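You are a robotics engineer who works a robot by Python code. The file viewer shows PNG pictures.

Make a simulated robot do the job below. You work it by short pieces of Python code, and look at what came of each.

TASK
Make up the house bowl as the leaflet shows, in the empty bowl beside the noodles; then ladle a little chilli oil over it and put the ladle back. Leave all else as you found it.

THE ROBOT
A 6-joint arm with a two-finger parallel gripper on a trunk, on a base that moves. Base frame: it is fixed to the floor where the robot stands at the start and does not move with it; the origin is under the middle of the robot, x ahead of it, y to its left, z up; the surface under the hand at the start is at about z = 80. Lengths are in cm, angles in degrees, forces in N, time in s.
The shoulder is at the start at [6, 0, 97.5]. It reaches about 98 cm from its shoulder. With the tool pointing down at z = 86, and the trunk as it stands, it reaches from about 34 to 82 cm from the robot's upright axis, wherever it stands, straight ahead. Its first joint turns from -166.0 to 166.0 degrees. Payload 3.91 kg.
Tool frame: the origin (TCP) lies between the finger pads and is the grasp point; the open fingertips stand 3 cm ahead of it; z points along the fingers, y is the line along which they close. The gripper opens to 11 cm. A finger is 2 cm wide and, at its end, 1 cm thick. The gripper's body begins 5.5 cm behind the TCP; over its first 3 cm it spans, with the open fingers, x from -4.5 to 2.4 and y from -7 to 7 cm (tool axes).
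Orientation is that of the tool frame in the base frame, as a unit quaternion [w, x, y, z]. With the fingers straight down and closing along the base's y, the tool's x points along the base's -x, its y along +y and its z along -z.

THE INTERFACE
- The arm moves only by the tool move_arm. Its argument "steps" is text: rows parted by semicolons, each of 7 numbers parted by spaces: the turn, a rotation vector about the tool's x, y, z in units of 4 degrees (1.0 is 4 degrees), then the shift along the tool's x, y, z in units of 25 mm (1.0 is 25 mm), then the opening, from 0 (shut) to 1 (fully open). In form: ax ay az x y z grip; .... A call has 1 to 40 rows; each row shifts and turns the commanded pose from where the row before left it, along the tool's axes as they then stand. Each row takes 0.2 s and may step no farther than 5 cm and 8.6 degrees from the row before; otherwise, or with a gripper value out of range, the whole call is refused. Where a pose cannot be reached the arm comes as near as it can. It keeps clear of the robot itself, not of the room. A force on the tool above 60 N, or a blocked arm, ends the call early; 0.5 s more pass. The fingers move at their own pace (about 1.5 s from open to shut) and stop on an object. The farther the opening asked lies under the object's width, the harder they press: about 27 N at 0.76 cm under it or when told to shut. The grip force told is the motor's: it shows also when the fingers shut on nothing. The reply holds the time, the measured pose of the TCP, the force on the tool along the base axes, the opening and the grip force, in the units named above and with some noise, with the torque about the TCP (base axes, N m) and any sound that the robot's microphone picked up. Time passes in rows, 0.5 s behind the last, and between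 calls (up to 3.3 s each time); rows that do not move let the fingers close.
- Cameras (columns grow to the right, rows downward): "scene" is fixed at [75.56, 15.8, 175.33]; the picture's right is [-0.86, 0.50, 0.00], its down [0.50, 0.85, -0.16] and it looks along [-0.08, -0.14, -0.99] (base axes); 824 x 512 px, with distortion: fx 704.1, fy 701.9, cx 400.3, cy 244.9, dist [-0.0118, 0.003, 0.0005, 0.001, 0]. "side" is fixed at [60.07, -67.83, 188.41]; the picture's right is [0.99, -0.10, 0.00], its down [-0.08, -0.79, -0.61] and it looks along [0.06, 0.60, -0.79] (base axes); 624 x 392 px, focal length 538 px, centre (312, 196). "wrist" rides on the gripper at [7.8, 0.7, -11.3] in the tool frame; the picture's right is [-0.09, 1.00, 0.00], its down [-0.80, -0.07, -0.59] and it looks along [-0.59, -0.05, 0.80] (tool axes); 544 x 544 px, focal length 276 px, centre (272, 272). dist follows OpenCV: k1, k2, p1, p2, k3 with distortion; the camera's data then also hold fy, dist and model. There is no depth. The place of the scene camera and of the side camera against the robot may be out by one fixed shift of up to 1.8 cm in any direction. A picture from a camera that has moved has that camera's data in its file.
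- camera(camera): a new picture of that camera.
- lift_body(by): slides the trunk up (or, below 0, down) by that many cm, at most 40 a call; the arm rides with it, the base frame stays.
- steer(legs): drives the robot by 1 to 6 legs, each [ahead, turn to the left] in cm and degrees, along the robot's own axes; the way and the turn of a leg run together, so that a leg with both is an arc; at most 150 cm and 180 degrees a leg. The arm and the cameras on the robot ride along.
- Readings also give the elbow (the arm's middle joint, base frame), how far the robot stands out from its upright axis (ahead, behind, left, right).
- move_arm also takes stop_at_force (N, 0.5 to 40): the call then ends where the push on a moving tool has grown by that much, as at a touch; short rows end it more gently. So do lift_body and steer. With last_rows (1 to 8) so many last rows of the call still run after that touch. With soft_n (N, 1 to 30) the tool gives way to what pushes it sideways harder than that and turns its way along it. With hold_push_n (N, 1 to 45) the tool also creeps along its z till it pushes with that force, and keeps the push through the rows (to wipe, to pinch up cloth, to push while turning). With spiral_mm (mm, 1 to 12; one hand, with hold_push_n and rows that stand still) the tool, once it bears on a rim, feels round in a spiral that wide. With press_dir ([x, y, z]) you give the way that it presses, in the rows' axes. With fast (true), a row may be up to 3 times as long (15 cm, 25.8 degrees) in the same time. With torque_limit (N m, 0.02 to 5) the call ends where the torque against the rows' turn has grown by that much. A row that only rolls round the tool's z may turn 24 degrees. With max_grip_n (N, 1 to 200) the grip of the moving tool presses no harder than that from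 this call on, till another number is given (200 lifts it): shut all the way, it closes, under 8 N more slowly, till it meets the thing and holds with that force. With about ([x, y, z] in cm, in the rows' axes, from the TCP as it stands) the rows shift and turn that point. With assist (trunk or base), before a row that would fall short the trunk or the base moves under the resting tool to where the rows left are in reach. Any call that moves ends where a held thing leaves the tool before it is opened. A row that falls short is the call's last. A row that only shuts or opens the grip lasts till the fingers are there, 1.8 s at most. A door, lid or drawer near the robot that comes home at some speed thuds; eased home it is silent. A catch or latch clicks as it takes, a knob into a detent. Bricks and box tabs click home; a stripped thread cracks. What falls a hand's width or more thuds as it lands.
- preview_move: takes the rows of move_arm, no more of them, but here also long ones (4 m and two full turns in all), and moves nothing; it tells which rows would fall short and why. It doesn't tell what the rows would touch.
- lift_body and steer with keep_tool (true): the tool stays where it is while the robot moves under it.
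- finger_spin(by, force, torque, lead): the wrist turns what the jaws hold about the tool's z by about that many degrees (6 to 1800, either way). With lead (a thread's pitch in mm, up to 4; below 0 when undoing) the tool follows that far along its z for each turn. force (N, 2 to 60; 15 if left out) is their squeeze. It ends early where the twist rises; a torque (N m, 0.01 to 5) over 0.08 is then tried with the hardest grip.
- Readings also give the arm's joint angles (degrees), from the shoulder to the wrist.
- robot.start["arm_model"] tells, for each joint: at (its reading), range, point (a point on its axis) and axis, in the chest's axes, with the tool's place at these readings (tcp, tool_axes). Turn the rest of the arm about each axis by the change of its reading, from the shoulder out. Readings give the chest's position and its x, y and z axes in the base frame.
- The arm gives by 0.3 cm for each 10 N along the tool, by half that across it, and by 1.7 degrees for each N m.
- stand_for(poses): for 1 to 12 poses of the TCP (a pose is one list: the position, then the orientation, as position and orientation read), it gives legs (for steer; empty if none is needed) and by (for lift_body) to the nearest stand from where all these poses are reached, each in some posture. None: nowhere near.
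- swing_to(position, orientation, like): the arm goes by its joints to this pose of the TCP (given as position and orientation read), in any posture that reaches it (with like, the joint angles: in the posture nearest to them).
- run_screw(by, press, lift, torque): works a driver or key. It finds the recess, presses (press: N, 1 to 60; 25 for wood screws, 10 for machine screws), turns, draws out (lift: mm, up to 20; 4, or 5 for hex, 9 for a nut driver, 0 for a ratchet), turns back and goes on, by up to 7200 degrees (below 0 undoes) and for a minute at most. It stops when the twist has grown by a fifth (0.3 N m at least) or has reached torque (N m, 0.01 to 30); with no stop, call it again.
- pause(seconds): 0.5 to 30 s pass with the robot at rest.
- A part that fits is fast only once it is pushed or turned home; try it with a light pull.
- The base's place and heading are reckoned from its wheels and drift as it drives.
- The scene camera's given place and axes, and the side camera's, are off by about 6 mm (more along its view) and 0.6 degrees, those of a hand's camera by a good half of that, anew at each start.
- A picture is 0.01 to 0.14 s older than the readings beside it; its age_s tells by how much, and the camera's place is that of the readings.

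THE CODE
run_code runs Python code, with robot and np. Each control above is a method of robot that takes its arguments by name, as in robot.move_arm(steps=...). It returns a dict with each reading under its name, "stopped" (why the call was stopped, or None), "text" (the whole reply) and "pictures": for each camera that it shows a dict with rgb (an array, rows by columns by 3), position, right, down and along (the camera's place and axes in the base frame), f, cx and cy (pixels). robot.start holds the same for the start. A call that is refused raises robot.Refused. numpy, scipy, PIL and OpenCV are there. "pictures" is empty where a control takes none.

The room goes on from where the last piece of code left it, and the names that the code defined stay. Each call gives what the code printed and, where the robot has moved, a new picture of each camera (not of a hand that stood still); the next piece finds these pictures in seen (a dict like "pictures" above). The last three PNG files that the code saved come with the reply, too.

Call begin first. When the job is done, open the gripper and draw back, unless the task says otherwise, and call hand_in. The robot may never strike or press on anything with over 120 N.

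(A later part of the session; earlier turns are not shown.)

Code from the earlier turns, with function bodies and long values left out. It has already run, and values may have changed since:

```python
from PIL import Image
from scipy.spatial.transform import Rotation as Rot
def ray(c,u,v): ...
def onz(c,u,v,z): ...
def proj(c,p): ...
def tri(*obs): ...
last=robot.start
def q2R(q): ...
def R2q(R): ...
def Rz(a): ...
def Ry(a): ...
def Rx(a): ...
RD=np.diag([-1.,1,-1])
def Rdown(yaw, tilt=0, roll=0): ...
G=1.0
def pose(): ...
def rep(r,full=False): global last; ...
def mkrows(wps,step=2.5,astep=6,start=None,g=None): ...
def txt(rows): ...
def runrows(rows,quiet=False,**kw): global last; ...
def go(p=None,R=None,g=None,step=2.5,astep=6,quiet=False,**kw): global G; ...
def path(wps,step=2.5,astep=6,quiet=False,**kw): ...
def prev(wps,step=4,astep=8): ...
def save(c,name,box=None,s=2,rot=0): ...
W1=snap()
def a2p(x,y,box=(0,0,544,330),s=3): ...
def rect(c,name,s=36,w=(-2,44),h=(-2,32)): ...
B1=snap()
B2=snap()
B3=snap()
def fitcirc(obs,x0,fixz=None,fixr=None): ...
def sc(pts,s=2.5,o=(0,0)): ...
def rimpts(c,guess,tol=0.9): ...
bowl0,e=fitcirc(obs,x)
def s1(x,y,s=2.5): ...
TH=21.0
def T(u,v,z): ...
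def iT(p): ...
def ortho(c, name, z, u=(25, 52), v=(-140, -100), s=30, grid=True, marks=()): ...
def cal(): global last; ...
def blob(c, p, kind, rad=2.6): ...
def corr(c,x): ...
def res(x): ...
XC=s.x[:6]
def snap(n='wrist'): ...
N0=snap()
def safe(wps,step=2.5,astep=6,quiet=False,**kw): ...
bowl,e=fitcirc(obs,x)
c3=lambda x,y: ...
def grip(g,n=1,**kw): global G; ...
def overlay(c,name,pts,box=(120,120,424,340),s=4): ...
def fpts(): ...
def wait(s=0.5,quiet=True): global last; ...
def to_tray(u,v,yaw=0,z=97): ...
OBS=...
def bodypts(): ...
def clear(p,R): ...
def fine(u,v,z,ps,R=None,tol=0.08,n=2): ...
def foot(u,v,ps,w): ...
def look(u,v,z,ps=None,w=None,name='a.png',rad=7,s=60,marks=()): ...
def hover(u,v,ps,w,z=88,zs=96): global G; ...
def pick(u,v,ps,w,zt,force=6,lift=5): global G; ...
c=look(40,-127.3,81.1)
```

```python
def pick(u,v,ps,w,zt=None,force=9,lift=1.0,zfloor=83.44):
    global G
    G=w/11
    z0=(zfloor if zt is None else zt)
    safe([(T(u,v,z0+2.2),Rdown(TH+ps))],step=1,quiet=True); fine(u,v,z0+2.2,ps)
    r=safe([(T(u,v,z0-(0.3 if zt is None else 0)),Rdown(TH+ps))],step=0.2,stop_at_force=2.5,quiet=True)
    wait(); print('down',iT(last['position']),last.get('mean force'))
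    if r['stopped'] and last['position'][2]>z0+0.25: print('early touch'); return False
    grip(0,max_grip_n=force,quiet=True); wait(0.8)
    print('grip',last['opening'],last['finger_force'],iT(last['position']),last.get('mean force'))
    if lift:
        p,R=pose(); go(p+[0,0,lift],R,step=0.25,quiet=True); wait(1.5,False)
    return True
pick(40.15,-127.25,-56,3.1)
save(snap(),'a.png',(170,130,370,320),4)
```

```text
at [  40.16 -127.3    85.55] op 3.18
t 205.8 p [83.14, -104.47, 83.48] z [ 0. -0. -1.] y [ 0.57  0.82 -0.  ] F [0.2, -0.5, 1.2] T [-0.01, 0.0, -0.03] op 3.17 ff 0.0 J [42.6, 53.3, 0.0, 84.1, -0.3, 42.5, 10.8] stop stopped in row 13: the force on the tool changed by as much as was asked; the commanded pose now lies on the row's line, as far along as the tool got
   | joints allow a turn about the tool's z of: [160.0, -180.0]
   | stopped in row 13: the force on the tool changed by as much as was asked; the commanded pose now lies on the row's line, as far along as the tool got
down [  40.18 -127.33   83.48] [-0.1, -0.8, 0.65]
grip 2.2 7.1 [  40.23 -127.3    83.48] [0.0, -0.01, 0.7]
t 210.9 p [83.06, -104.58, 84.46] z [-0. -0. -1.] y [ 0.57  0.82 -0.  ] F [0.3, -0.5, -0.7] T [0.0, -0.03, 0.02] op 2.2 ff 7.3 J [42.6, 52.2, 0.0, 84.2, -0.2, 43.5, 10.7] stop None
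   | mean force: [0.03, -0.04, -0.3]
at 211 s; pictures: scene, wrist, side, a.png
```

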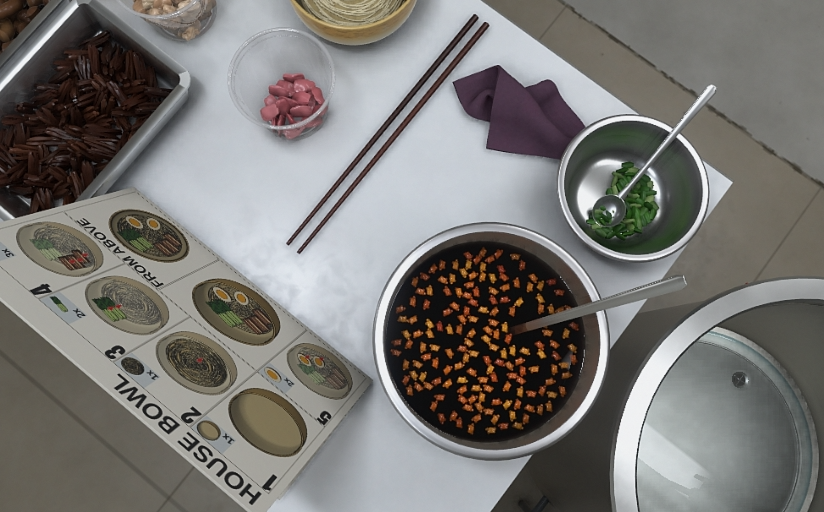

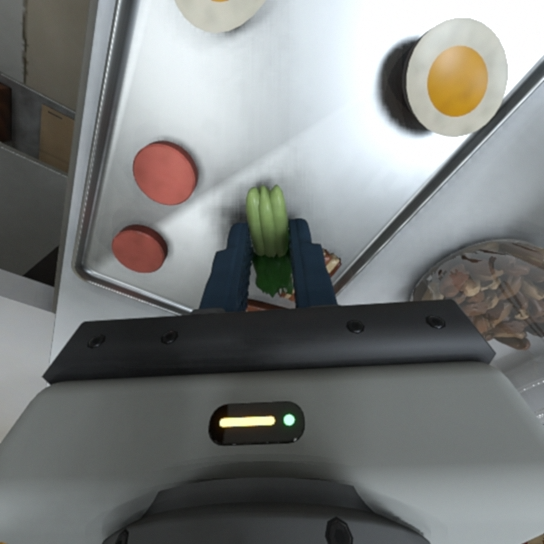

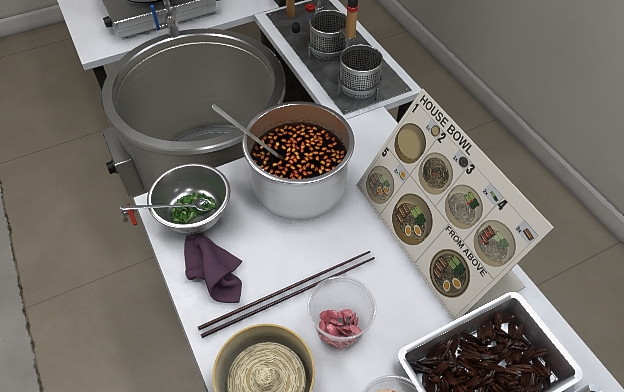

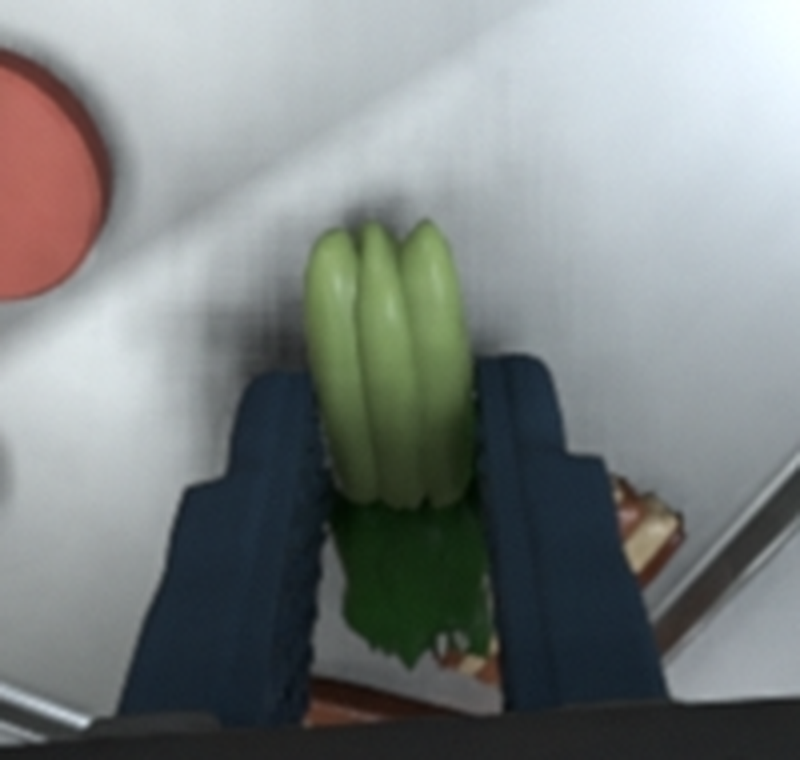

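```python
def crop(c,box=(220,160,320,310),s=4): return np.array(Image.fromarray(c['rgb']).crop(box).resize(((box[2]-box[0])*s,(box[3]-box[1])*s),Image.LANCZOS))
ims=[crop(snap())]
wait(3,False); ims.append(crop(snap()))
p,R=pose(); go(p+[0,0,2],R,step=0.4); wait(2,False); ims.append(crop(snap()))
p,R=pose(); go(p+[0,0,1.5],R,step=0.8); wait(2,False); ims.append(crop(snap()))
Image.fromarray(np.hstack(ims)).save('a.png')
```

```text
t 213.9 p [83.06, -104.58, 84.46] z [-0. -0. -1.] y [ 0.57  0.82 -0.  ] F [-0.5, 0.6, 0.2] T [0.04, -0.03, 0.03] op 2.2 ff 7.3 J [42.6, 52.2, 0.0, 84.2, -0.2, 43.5, 10.7] stop None
   | mean force: [-0.13, -0.05, -0.08]
t 215.4 p [83.19, -104.29, 86.61] z [-0. -0. -1.] y [ 0.57  0.82 -0.  ] F [0.4, -0.3, -0.5] T [0.0, -0.01, 0.02] op 2.2 ff 7.7 J [42.6, 50.2, 0.0, 84.5, -0.2, 45.2, 10.7] stop None
   | joints allow a turn about the tool's z of: [160.0, -180.0]
t 217.4 p [83.19, -104.3, 86.62] z [-0. -0. -1.] y [ 0.57  0.82 -0.  ] F [-0.2, -0.3, 0.0] T [0.0, 0.0, 0.01] op 2.2 ff 7.2 J [42.6, 50.2, 0.0, 84.5, -0.2, 45.2, 10.7] stop None
   | mean force: [0.04, 0.11, -0.04]
t 218.1 p [83.16, -104.4, 87.98] z [ 0. -0. -1.] y [ 0.57  0.82 -0.  ] F [0.5, 0.3, 0.2] T [0.0, 0.03, -0.02] op 2.2 ff 7.3 J [42.6, 48.9, 0.0, 84.4, -0.2, 46.5, 10.7] stop None
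   | joints allow a turn about the tool's z of: [160.0, -180.0]
t 220.1 p [83.17, -104.4, 87.97] z [-0. -0. -1.] y [ 0.57  0.82 -0.  ] F [0.6, 0.3, -0.2] T [0.03, -0.01, 0.01] op 2.2 ff 7.3 J [42.6, 48.9, 0.0, 84.4, -0.2, 46.6, 10.7] stop None
   | mean force: [0.13, 0.01, -0.15]
at 220 s; pictures: scene, wrist, side, a.png
```

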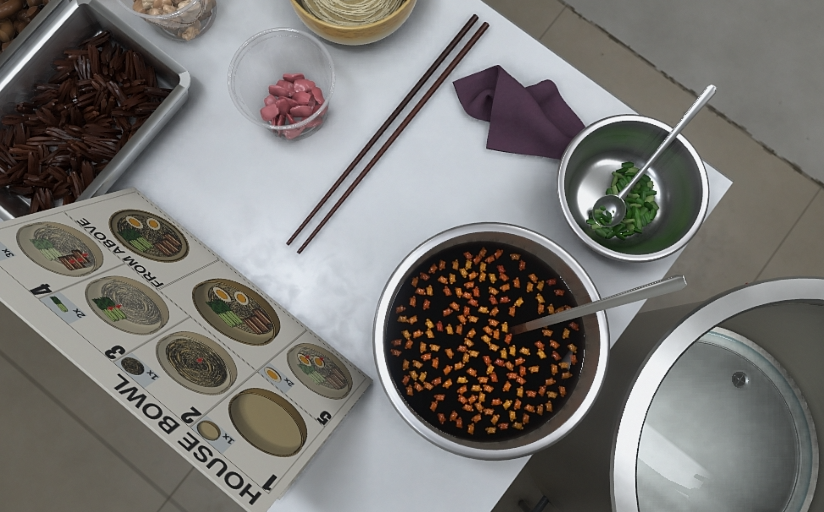

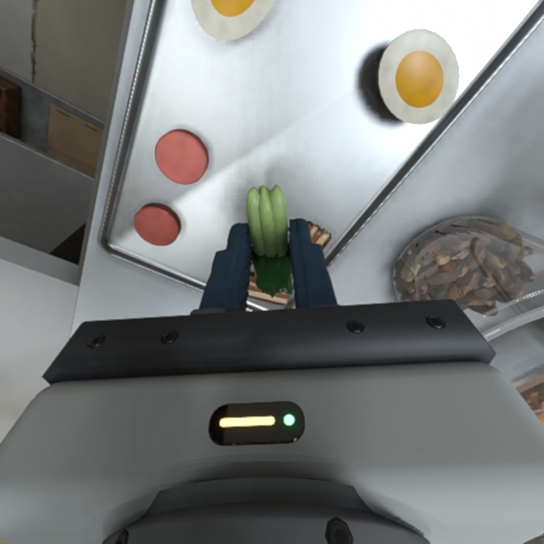

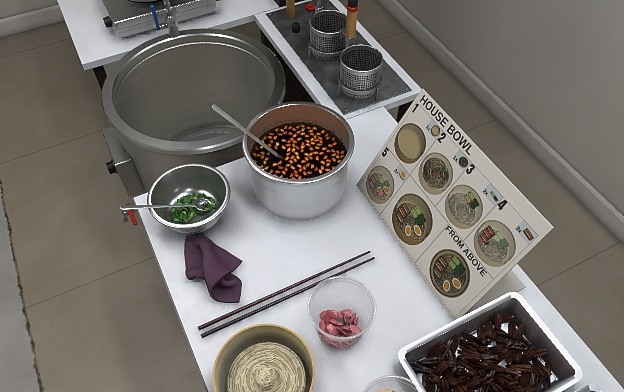

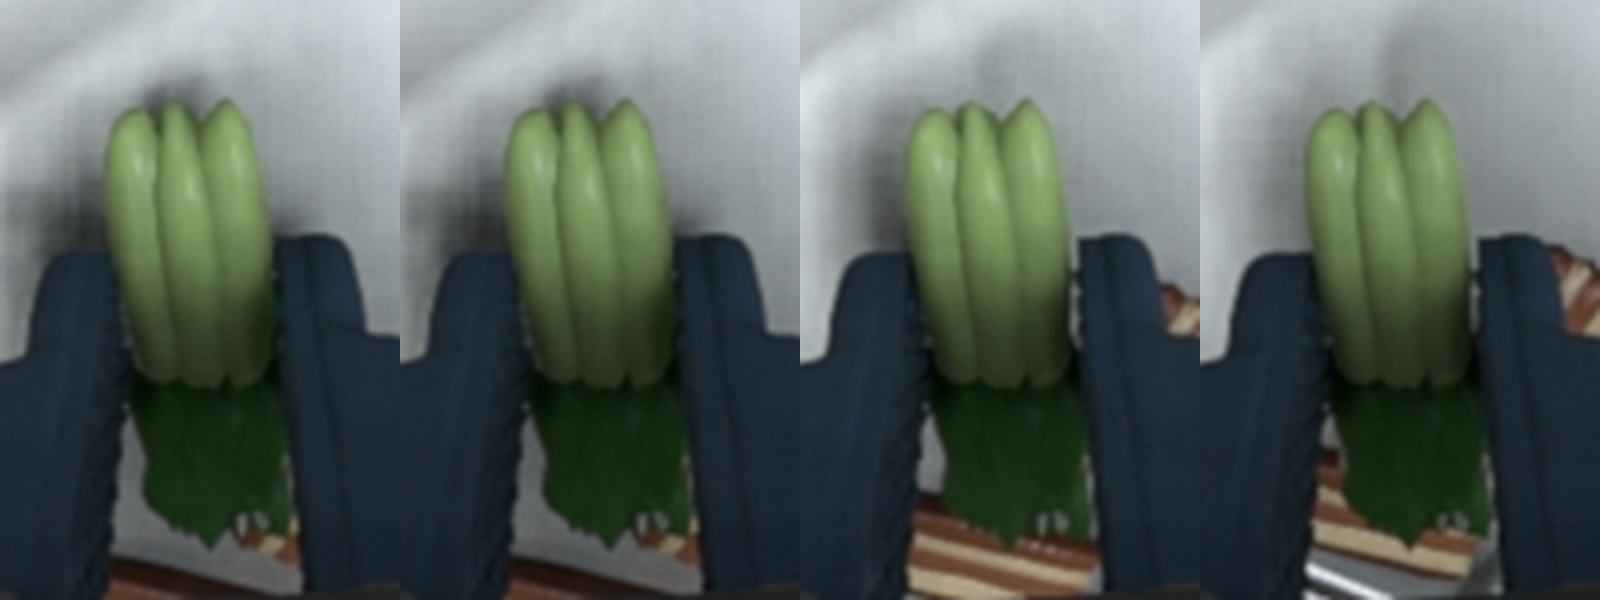

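```python
def intool(c,u,v,zt):
    p,R=pose(); o,d=ray(c,u,v); o=R.T@(o-p); d=R.T@d
    return o+d*(zt-o[2])/d[2]
c=snap(); a=intool(c,264,186,2.4); b=intool(c,273,294,2.4); print(a,b,(a+b)/2)
bu,bv=40.30,-51.43
ZT=101.5
def smooth(wps,vmax=2.0,amax=5.0,quiet=True,ramp=3):
    # rows along the polyline with eased start and end
    p,R=pose(); P_=[p];R_=[R]
    for w in wps: P_.append(np.array(w[0],float) if w[0] is not None else P_[-1]); R_.append(w[1] if w[1] is not None else R_[-1])
    L=[max(np.linalg.norm(P_[i+1]-P_[i])/vmax,np.degrees(Rot.from_matrix(R_[i].T@R_[i+1]).magnitude())/amax,1e-6) for i in range(len(wps))]
    S=np.r_[0,np.cumsum(L)]; n=int(np.ceil(S[-1]+ramp))
    w=np.minimum(1,np.minimum((np.arange(n)+.5)/ramp,(n-np.arange(n)-.5)/ramp)); s=np.cumsum(w)/w.sum()*S[-1]
    out=[]
    for x in s:
        i=min(np.searchsorted(S,x,side='right')-1,len(L)-1); t=min(1,(x-S[i])/L[i])
        out.append((P_[i]+t*(P_[i+1]-P_[i]),R_[i]@Rot.from_rotvec(t*Rot.from_matrix(R_[i].T@R_[i+1]).as_rotvec()).as_matrix()))
    rows=mkrows(out,4.9,8.5)
    pr=mkrows([(P_[i+1],R_[i+1]) for i in range(len(wps))],6,15)
    t=robot.preview_move(steps=txt(pr))['text']
    if not t.startswith('every row is in reach'):
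        print('PREVIEW:',t); raise RuntimeError('not in reach')
    r=runrows(rows,quiet=quiet)
    if r['stopped']: raise RuntimeError('stopped')
    return r
def carry(u,v,ps0,ps1,z=93):
    q=iT(pose()[0])
    smooth([(T(q[0],q[1],ZT),None)],1.5)
    smooth([(T(41,-112,ZT),Rdown(TH+ps0+(ps1-ps0)*0.15)),(T(41,-88,ZT),Rdown(TH+ps0+(ps1-ps0)*0.5)),(T(u,v,ZT),Rdown(TH+ps1))],2.2)
    smooth([(T(u,v,z),None)],1.5); fine(u,v,z,ps1)
def XY(X,Y): return bu+Y,bv-X
off=((a+b)/2)[0]
tu,tv=XY(0.25+off,5.9); print(tu,tv)
carry(tu,tv,-56,-90)
look(bu,bv,84.3,rad=11,s=45,marks=foot(tu,tv,-90,2.2));
```

```text
[2.85 0.09 2.4 ] [-4.39 -0.04  2.4 ] [-0.77  0.03  2.4 ]
46.199999999999996 -50.90912164802427
at [ 46.25 -50.97  93.08] op 2.2
at 235 s; pictures: scene, wrist, side, a.png
```

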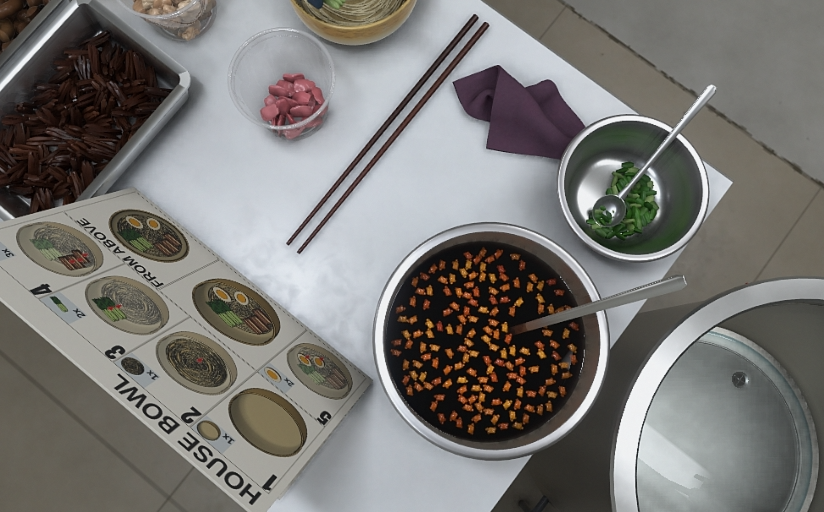

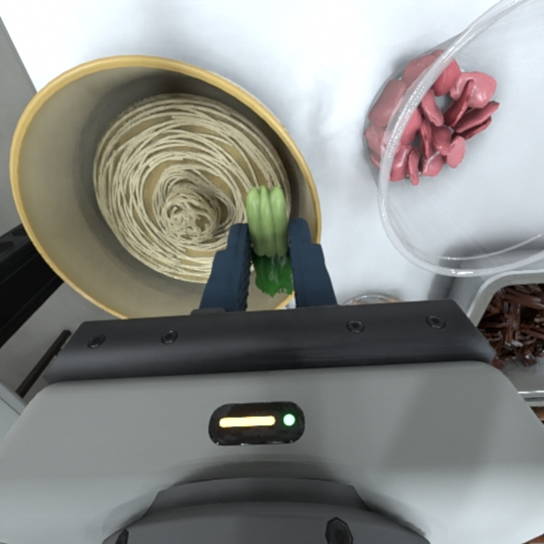

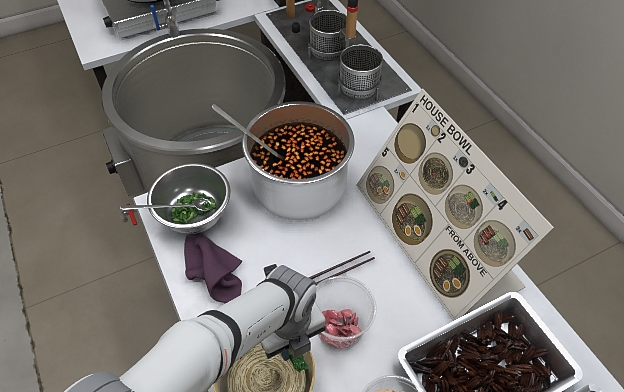

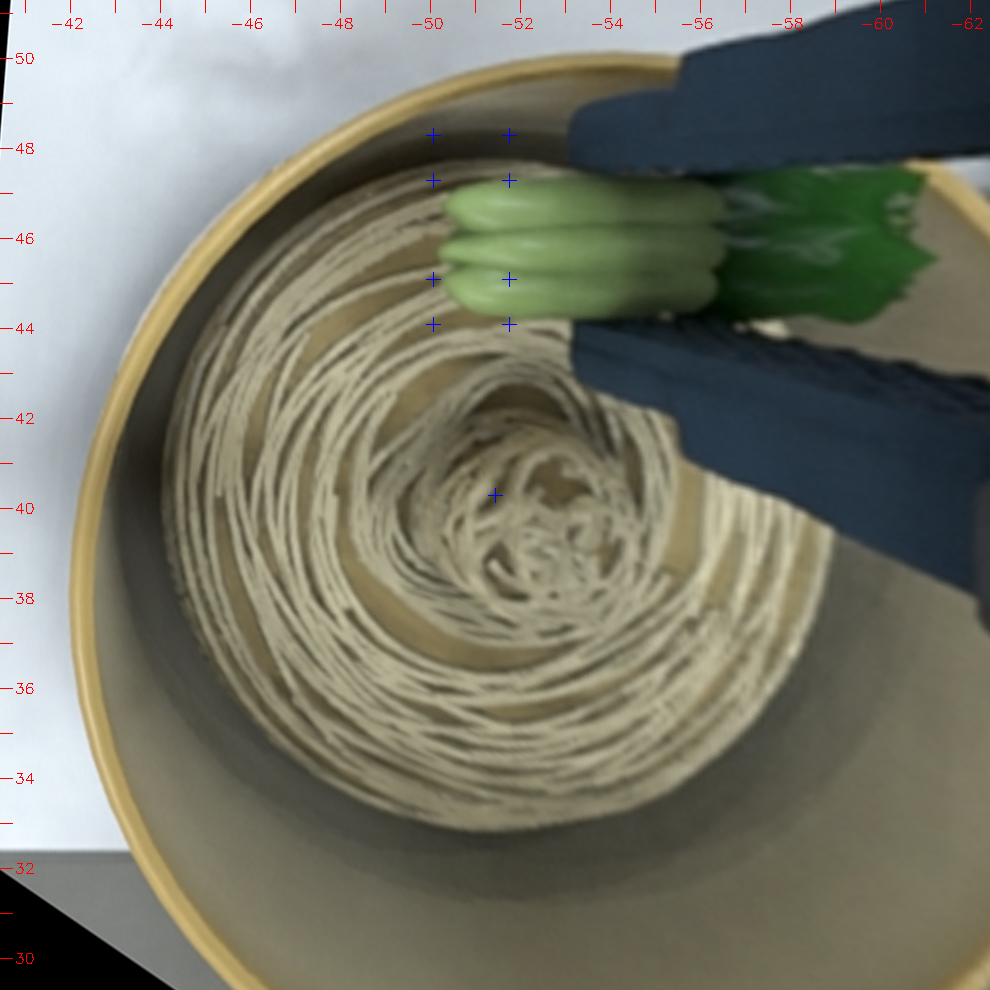

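```python
c=snap()
x,e=fitcirc([(c,[(379,200),(400,120),(470,30),(420,265),(470,276),(520,268)])],[70,-25,92.7,6.4],fixz=92.7); print(iT([x[0],x[1],0]),x[3],e)
x2,e=fitcirc([(N0,[(396,255),(440,225),(489,250),(450,290)]),(c,[(379,200),(400,120),(470,30),(420,265),(470,276),(520,268)])],[70,-25,92.7,6.4]); print(iT(x2[:3]),x2[3],e)
x3,e=fitcirc([(N0,[(279,263),(317,228),(356,258),(318,293)])],[78,-45,92.7,6.4],fixz=92.7); print(iT([x3[0],x3[1],0]),x3[3],e)
q=iT(x2[:3]); OBS.append(('pinkcup',q[0],q[1],6.5,93.0)); q=iT(x3[:3]); OBS.append(('tofucup',q[0],q[1],6.5,93.0))
print(clear(T(tu,tv,87.3),Rdown(TH-90)), clear(T(*XY(0.25,3.5),87.3),Rdown(TH+180)))
```

```text
[ 57.3  -47.39   0.  ] 5.9524803647731 0.048455837741763395
[ 60.25 -48.25  89.46] 7.768439468264083 0.3298998875973778
[ 55.92 -69.66   0.  ] 6.270036325230498 0.09446094458314452
{'pinkcup': 0.6} {'pinkcup': 3.3}
at 235 s; pictures: none, as the robot has not moved
```

```python
def shifted(c,d):
    c=dict(c); c['position']=c['position']+np.array(d); return c
B1c,B2c,B3c,W1c=[corr(k,XC) for k in (B1,B2,B3,W1)]
b0,_=fitcirc([(k,rimpts(k,bowl0)) for k in (B1c,B2c,B3c)],bowl0); d=np.r_[bowl[:2]-b0[:2],0]; print(b0,d)
o=[(shifted(B1c,d),sc([(922,500),(1000,398),(1110,355),(1209,450),(1150,567),(1070,613)])),(shifted(W1c,d),[a2p(*p) for p in [(287,850),(370,722),(470,678),(538,790),(490,902),(400,962)]]),(c,[(378,200),(398,120),(470,27),(420,266),(470,277),(520,269)])]
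x2,e=fitcirc(o,[70,-25,92.7,6.4]); print(iT(x2[:3]),x2[3],e)
save(c,'a.png',(330,0,544,320),4)
```

```text
[ 55.7  -33.11  88.5    9.29] [ 0.33 -0.45  0.  ]
[ 57.36 -46.52  93.38] 6.304279360151107 0.265682510219796
at 235 s; pictures: a.png
```

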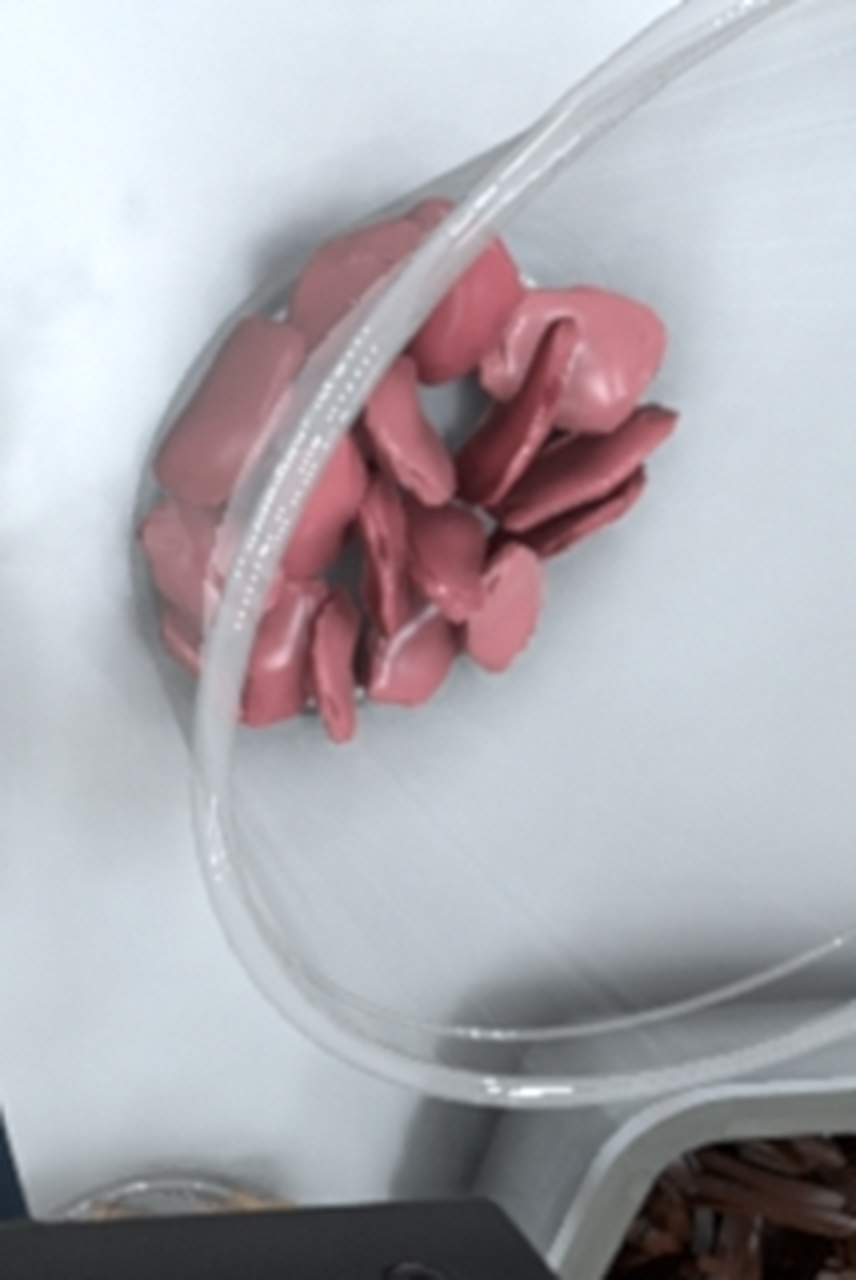

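```python
OBS=[o for o in OBS if o[0]!='pinkcup']+[('pinkcup',57.4,-46.8,6.5,93.4)]
OBS=[(n,u,v,r,93.4 if 'cup' in n else h) for n,u,v,r,h in OBS]
def Rlean(ps,lean=0,ldir=0):
    # fingers point towards table heading ldir by lean degrees
    return Rz(TH+ldir)@Ry(-lean)@Rz(ps-ldir)@RD
def tipP(u,v,z,R): return T(u,v,z)-3*R[:,2]
def tipnow():
    p,R=pose(); return iT(p+3*R[:,2])
def tipfine(u,v,z,R):
    q=iT(tipP(u,v,z,R)); fine(*q,0,R=R); print('tip',tipnow())
R=Rlean(-90,12,0)
print(clear(tipP(tu,tv,84.5,R),R))
smooth([(tipP(tu,tv,87,R),R)],0.7,2); tipfine(tu,tv,87,R)
r=safe([(tipP(tu,tv,84.0,R),R)],step=0.2,stop_at_force=2.0); wait(1,False); print(tipnow())
```

```text
{'pinkcup': 0.9}
at [ 45.47 -50.91  89.97] op 2.2
tip [ 46.1  -50.91  87.04]
t 243.6 p [60.88, -31.12, 87.85] z [ 0.19  0.07 -0.98] y [0.91 0.35 0.21] F [-0.1, -0.3, 1.3] T [0.02, 0.02, -0.01] op 2.2 ff 7.1 J [-38.5, 41.9, 0.0, 100.6, -15.0, 28.6, 138.2] stop stopped in row 14: the force on the tool changed by as much as was asked; the commanded pose now lies on the row's line, as far along as the tool got
   | joints allow a turn about the tool's z of: [30.0, -310.0]
   | stopped in row 14: the force on the tool changed by as much as was asked; the commanded pose now lies on the row's line, as far along as the tool got
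t 244.6 p [60.88, -31.12, 87.85] z [ 0.19  0.07 -0.98] y [0.91 0.35 0.21] F [-0.2, -0.8, 0.8] T [-0.01, 0.0, 0.03] op 2.2 ff 7.5 J [-38.5, 41.9, 0.0, 100.7, -15.1, 28.6, 138.2] stop None
   | mean force: [0.07, -0.24, 0.68]
[ 46.31 -50.88  84.92]
at 245 s; pictures: scene, wrist, side
```

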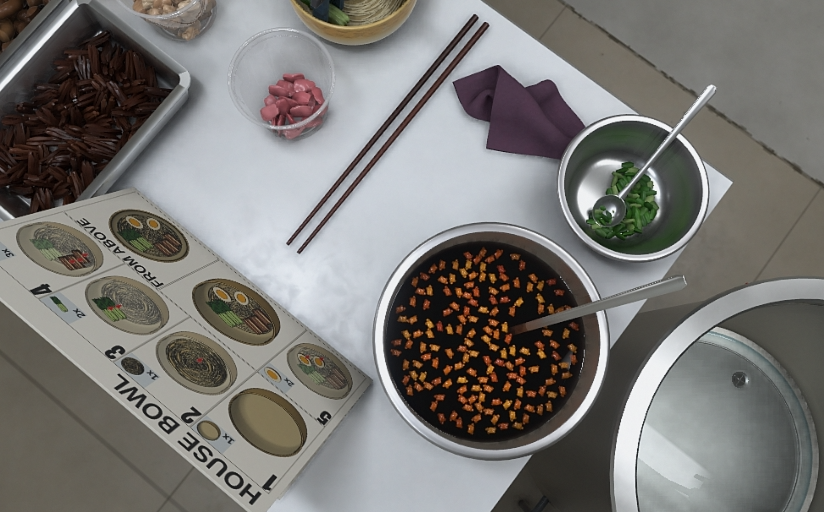

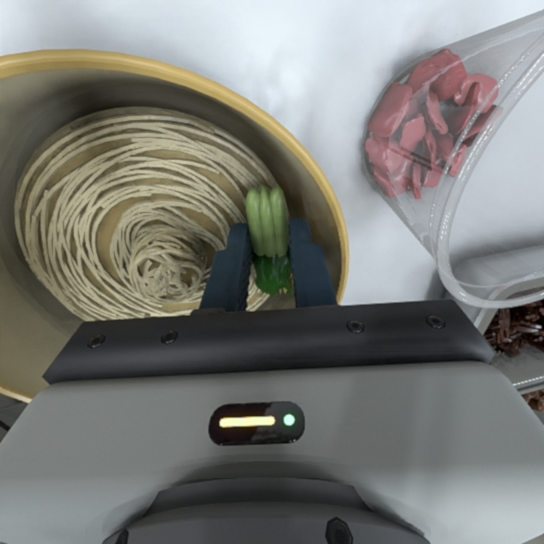

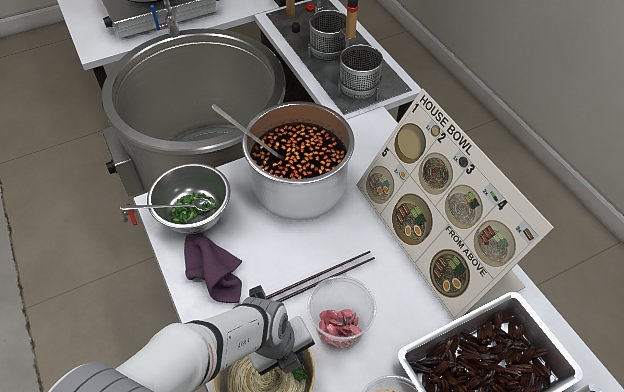

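```python
def release(w,up=0.08,back=5):
    p,R=pose()
    if up: go(p+[0,0,up],R,quiet=True)
    grip(w/11,quiet=True); wait(0.8); print('open',last['opening'],last.get('mean force'))
    p,R=pose(); go(p-R[:,2]*1.6,R,step=0.4,quiet=True); p,R=pose(); go(p-R[:,2]*(back-1.6),R,step=1,quiet=True)
TG=dict(g1=(0.3,6.0),g2=(0.25,3.5),p1=(-4.8,1.0),p2=(-4.75,-1.58),p3=(-3.4,-4.27),e1=(4.9,-0.05),e2=(2.65,-4.43))
def viewbowl(ps=0,z=85.3,name='a.png'):
    q=iT(pose()[0]); d=Rz(ps)@np.array([3.5,-0.7,0])
    smooth([(T(q[0],q[1],max(q[2],98)),None),(T(bu+d[0],bv+d[1],103),Rdown(TH+ps))],2.2,7); wait()
    c=look(bu,bv,z,rad=10.5,s=50,marks=[XY(*t) for t in TG.values()],name=name)
    print('bowl',iT(fitcirc([(c,rimpts(c,bowl,1.0))],bowl,fixz=88.26)[0][:3])); return c
release(2.85)
viewbowl(0);
```

```text
open 2.89 [0.01, 0.01, 0.41]
bowl [ 40.16 -51.45  88.25]
at 254 s; pictures: scene, wrist, side, a.png
```

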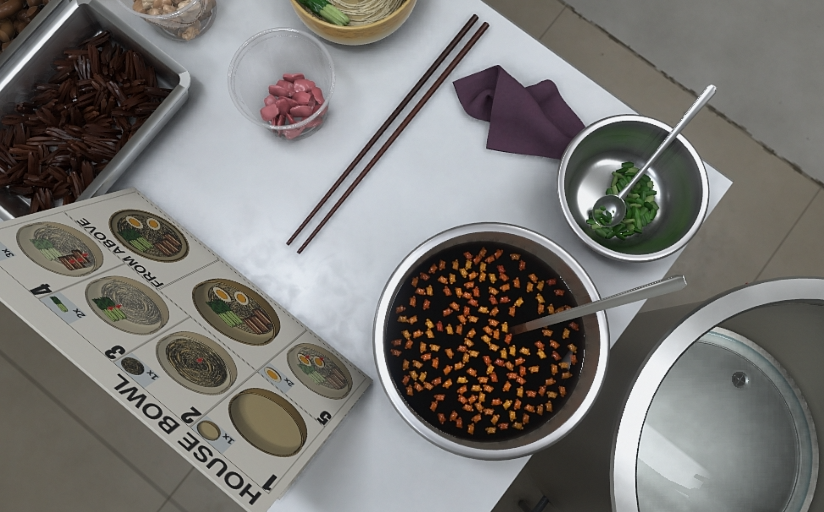

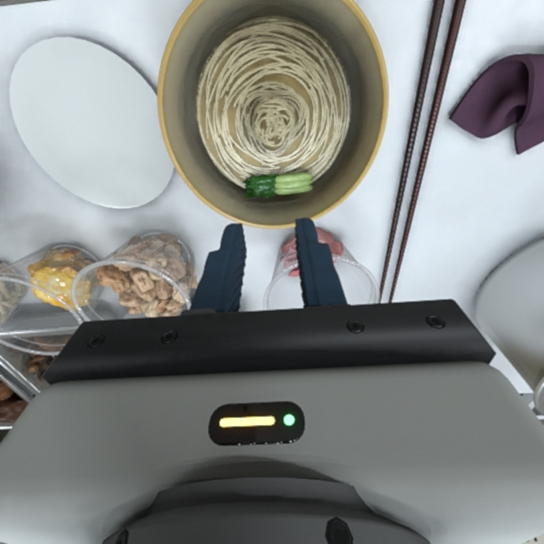

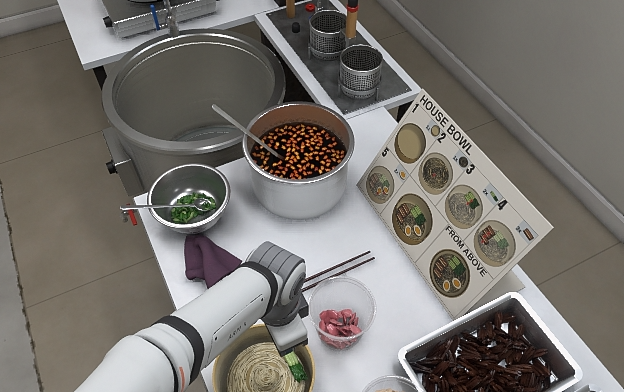

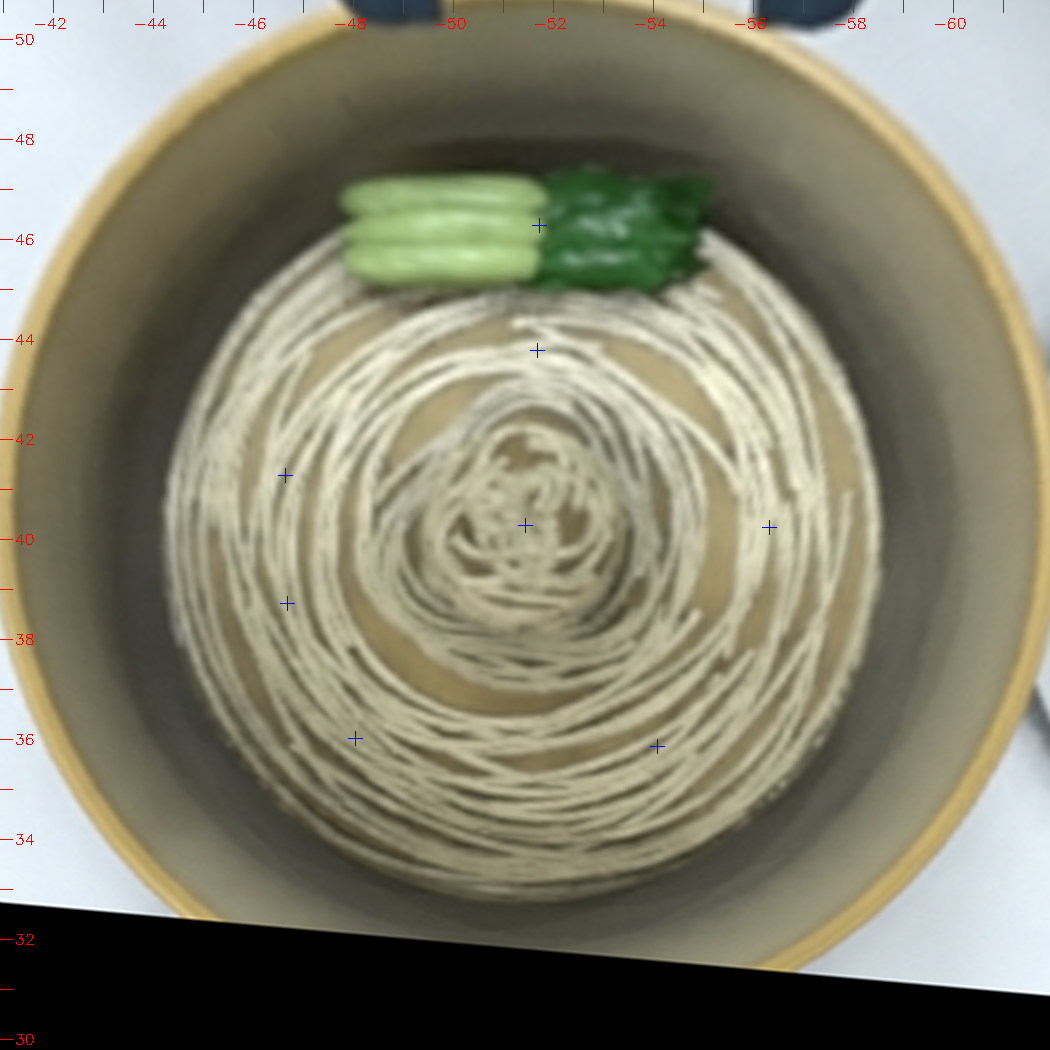

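```python
def back_to_tray(u,v,ps,w,z=88,ps0=0):
    global G
    G=w/11; q=iT(pose()[0])
    smooth([(T(q[0],q[1],max(ZT,q[2])),None),(T(41,-80,ZT+1),Rdown(TH+ps0+(ps-ps0)*0.4)),(T(41,-108,ZT+1),Rdown(TH+ps0+(ps-ps0)*0.9)),(T(u,v,ZT),Rdown(TH+ps))],3.2,8)
    print(clear(T(u,v,83.4),Rdown(TH+ps)))
    smooth([(T(u,v,z),None)],2.2); fine(u,v,z,ps)
back_to_tray(38.65,-112.44,92.4,8.1)
look(38.65,-112.44,81.1,92.4,8.1);
```

```text
{'pot2': 3.8}
at [  38.64 -112.32   88.03] op 8.11
at 264 s; pictures: scene, wrist, side, a.png
```

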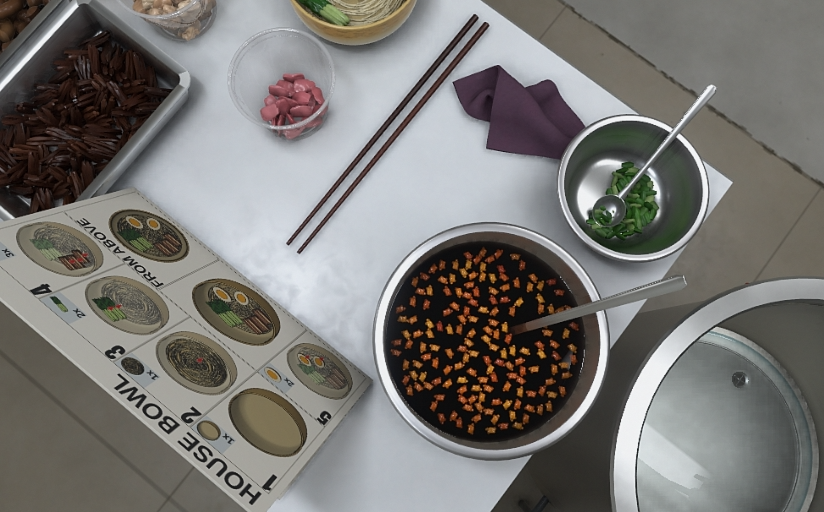

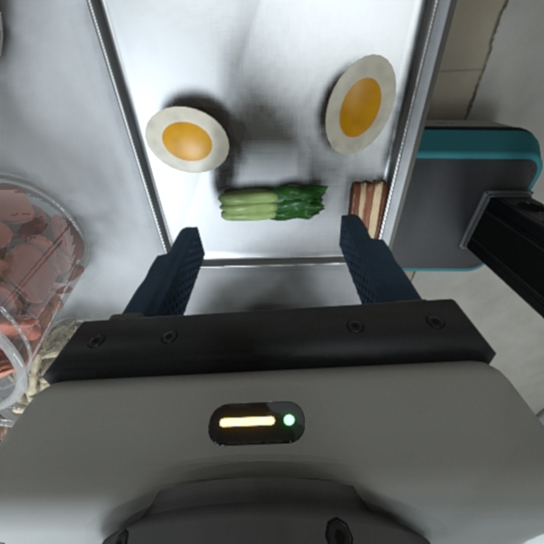

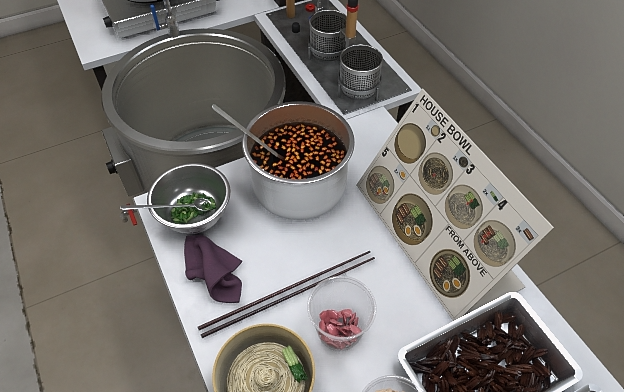

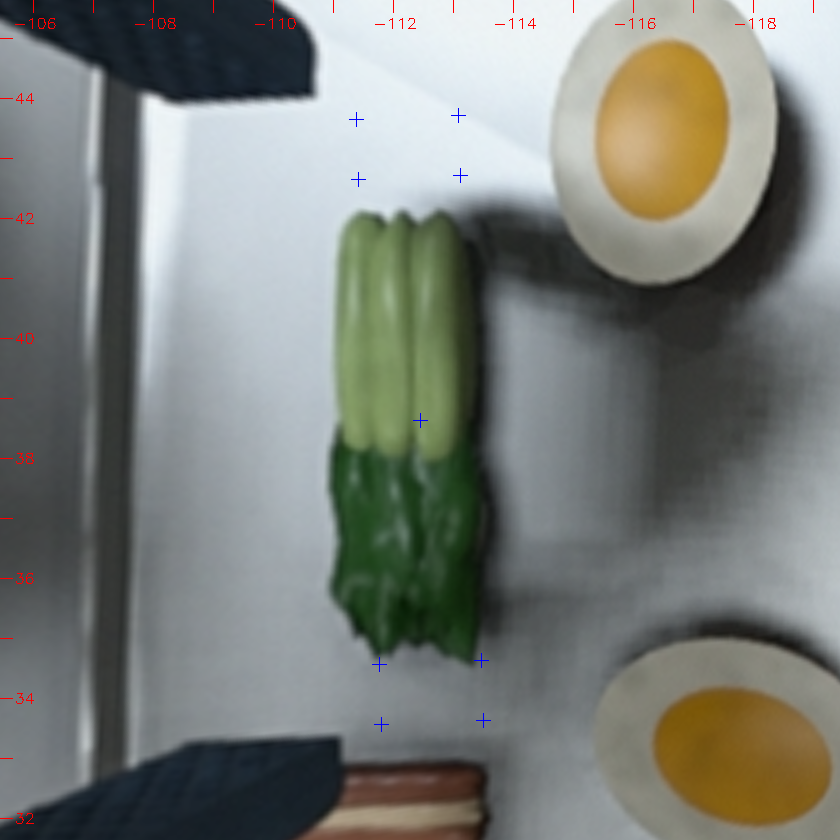

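```python
if pick(38.42,-112.27,91.2,8.1):
    ims=[crop(snap(),(170,170,370,300),4)]
    p,R=pose(); go(p+[0,0,2],R,step=0.4); wait(2,False); ims.append(crop(snap(),(170,170,370,300),4))
    Image.fromarray(np.hstack(ims)).save('a.png')
```

```text
at [  38.41 -112.32   85.55] op 8.11
t 270.4 p [76.09, -91.0, 83.32] z [-0.  0. -1.] y [-0.93 -0.38  0.  ] F [-0.4, 0.5, 1.9] T [-0.03, 0.03, -0.04] op 8.1 ff 0.1 J [32.3, 42.7, 0.0, 108.4, 0.5, 29.1, -126.7] stop stopped in row 13: the force on the tool changed by as much as was asked; the commanded pose now lies on the row's line, as far along as the tool got
   | joints allow a turn about the tool's z of: [300.0, -40.0]
   | stopped in row 13: the force on the tool changed by as much as was asked; the commanded pose now lies on the row's line, as far along as the tool got
down [  38.41 -112.2    83.33] [-0.49, 0.09, 0.58]
grip 6.96 7.4 [  38.44 -112.21   83.32] [0.28, -0.11, 0.5]
t 275.7 p [76.06, -91.14, 84.48] z [ 0. -0. -1.] y [-0.93 -0.38 -0.  ] F [0.5, 0.0, -0.3] T [0.0, 0.02, 0.02] op 6.96 ff 7.0 J [32.3, 41.4, 0.0, 108.8, -0.1, 29.7, -126.1] stop None
   | mean force: [0.22, 0.19, -0.13]
t 276.9 p [75.99, -91.01, 86.42] z [ 0. -0. -1.] y [-0.93 -0.38 -0.  ] F [0.7, -0.3, 1.0] T [-0.01, 0.0, 0.01] op 6.96 ff 7.4 J [32.2, 39.1, 0.0, 109.0, -0.1, 31.7, -126.1] stop None
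   | joints allow a turn about the tool's z of: [300.0, -40.0]
t 278.9 p [76.0, -91.01, 86.37] z [ 0. -0. -1.] y [-0.93 -0.38 -0.  ] F [-0.1, -0.7, 0.4] T [-0.02, 0.01, -0.01] op 6.96 ff 7.1 J [32.2, 39.1, 0.0, 109.0, -0.1, 31.7, -126.1] stop None
   | mean force: [-0.04, 0.01, -0.27]
at 279 s; pictures: scene, wrist, side, a.png
```

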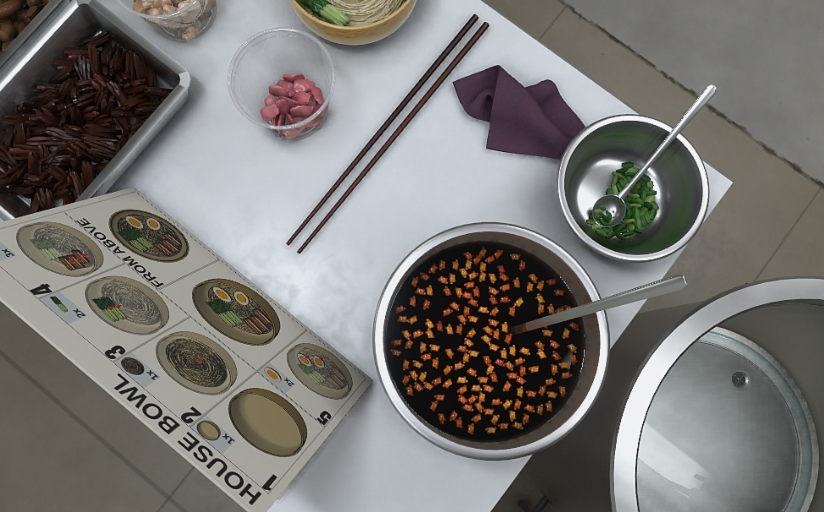

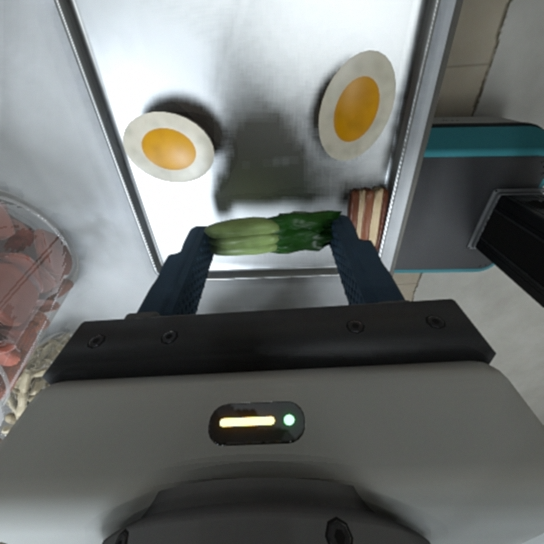

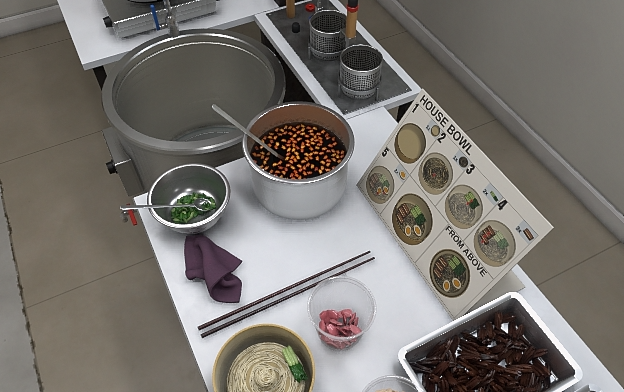

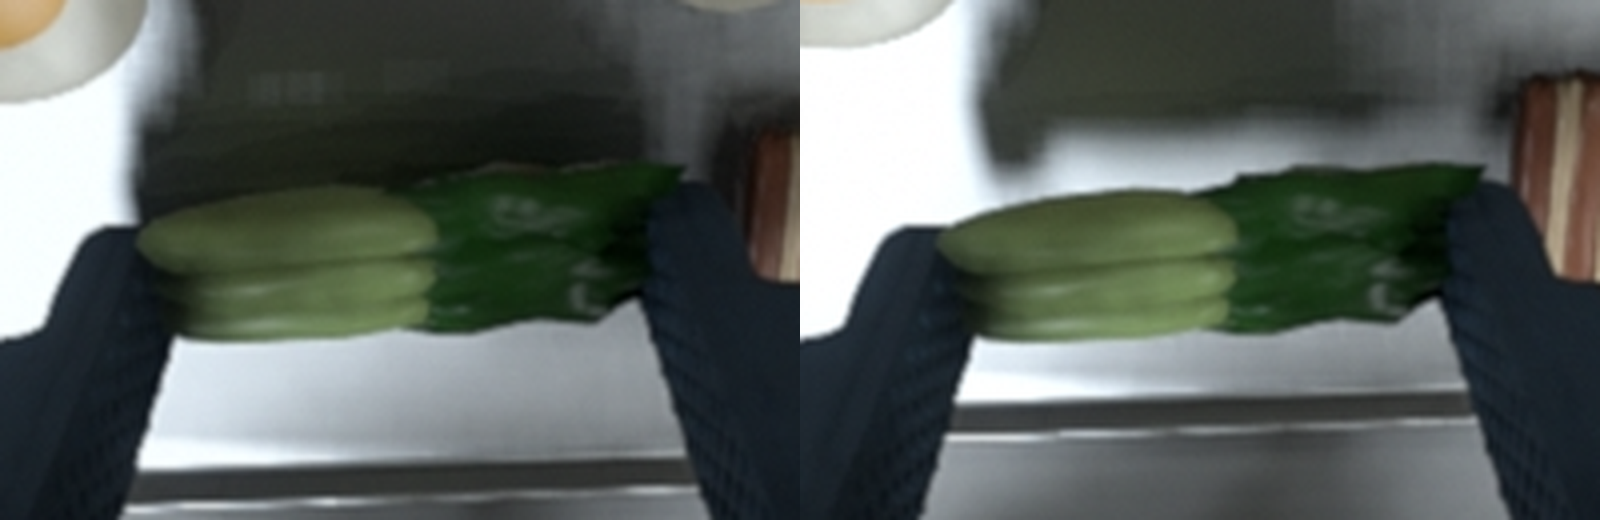

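```python
c=snap(); print([intool(c,*px,2.4) for px in [(250,218),(250,255),(305,212),(305,251)]])
tu,tv=XY(0.15,3.45); print(tu,tv,clear(T(tu,tv,87.4),Rdown(TH+180)))
carry(tu,tv,91.2,180,z=91)
look(bu,bv,85.0,rad=11,s=45,marks=foot(tu,tv,180,7));
```

```text
[array([ 1.08, -1.03,  2.4 ]), array([-1.31, -1.35,  2.4 ]), array([1.18, 1.99, 2.4 ]), array([-1.31,  1.95,  2.4 ])]
43.75 -51.58 {'pinkcup': 3.0}
at [ 43.95 -51.53  91.15] op 6.96
at 295 s; pictures: scene, wrist, side, a.png
```

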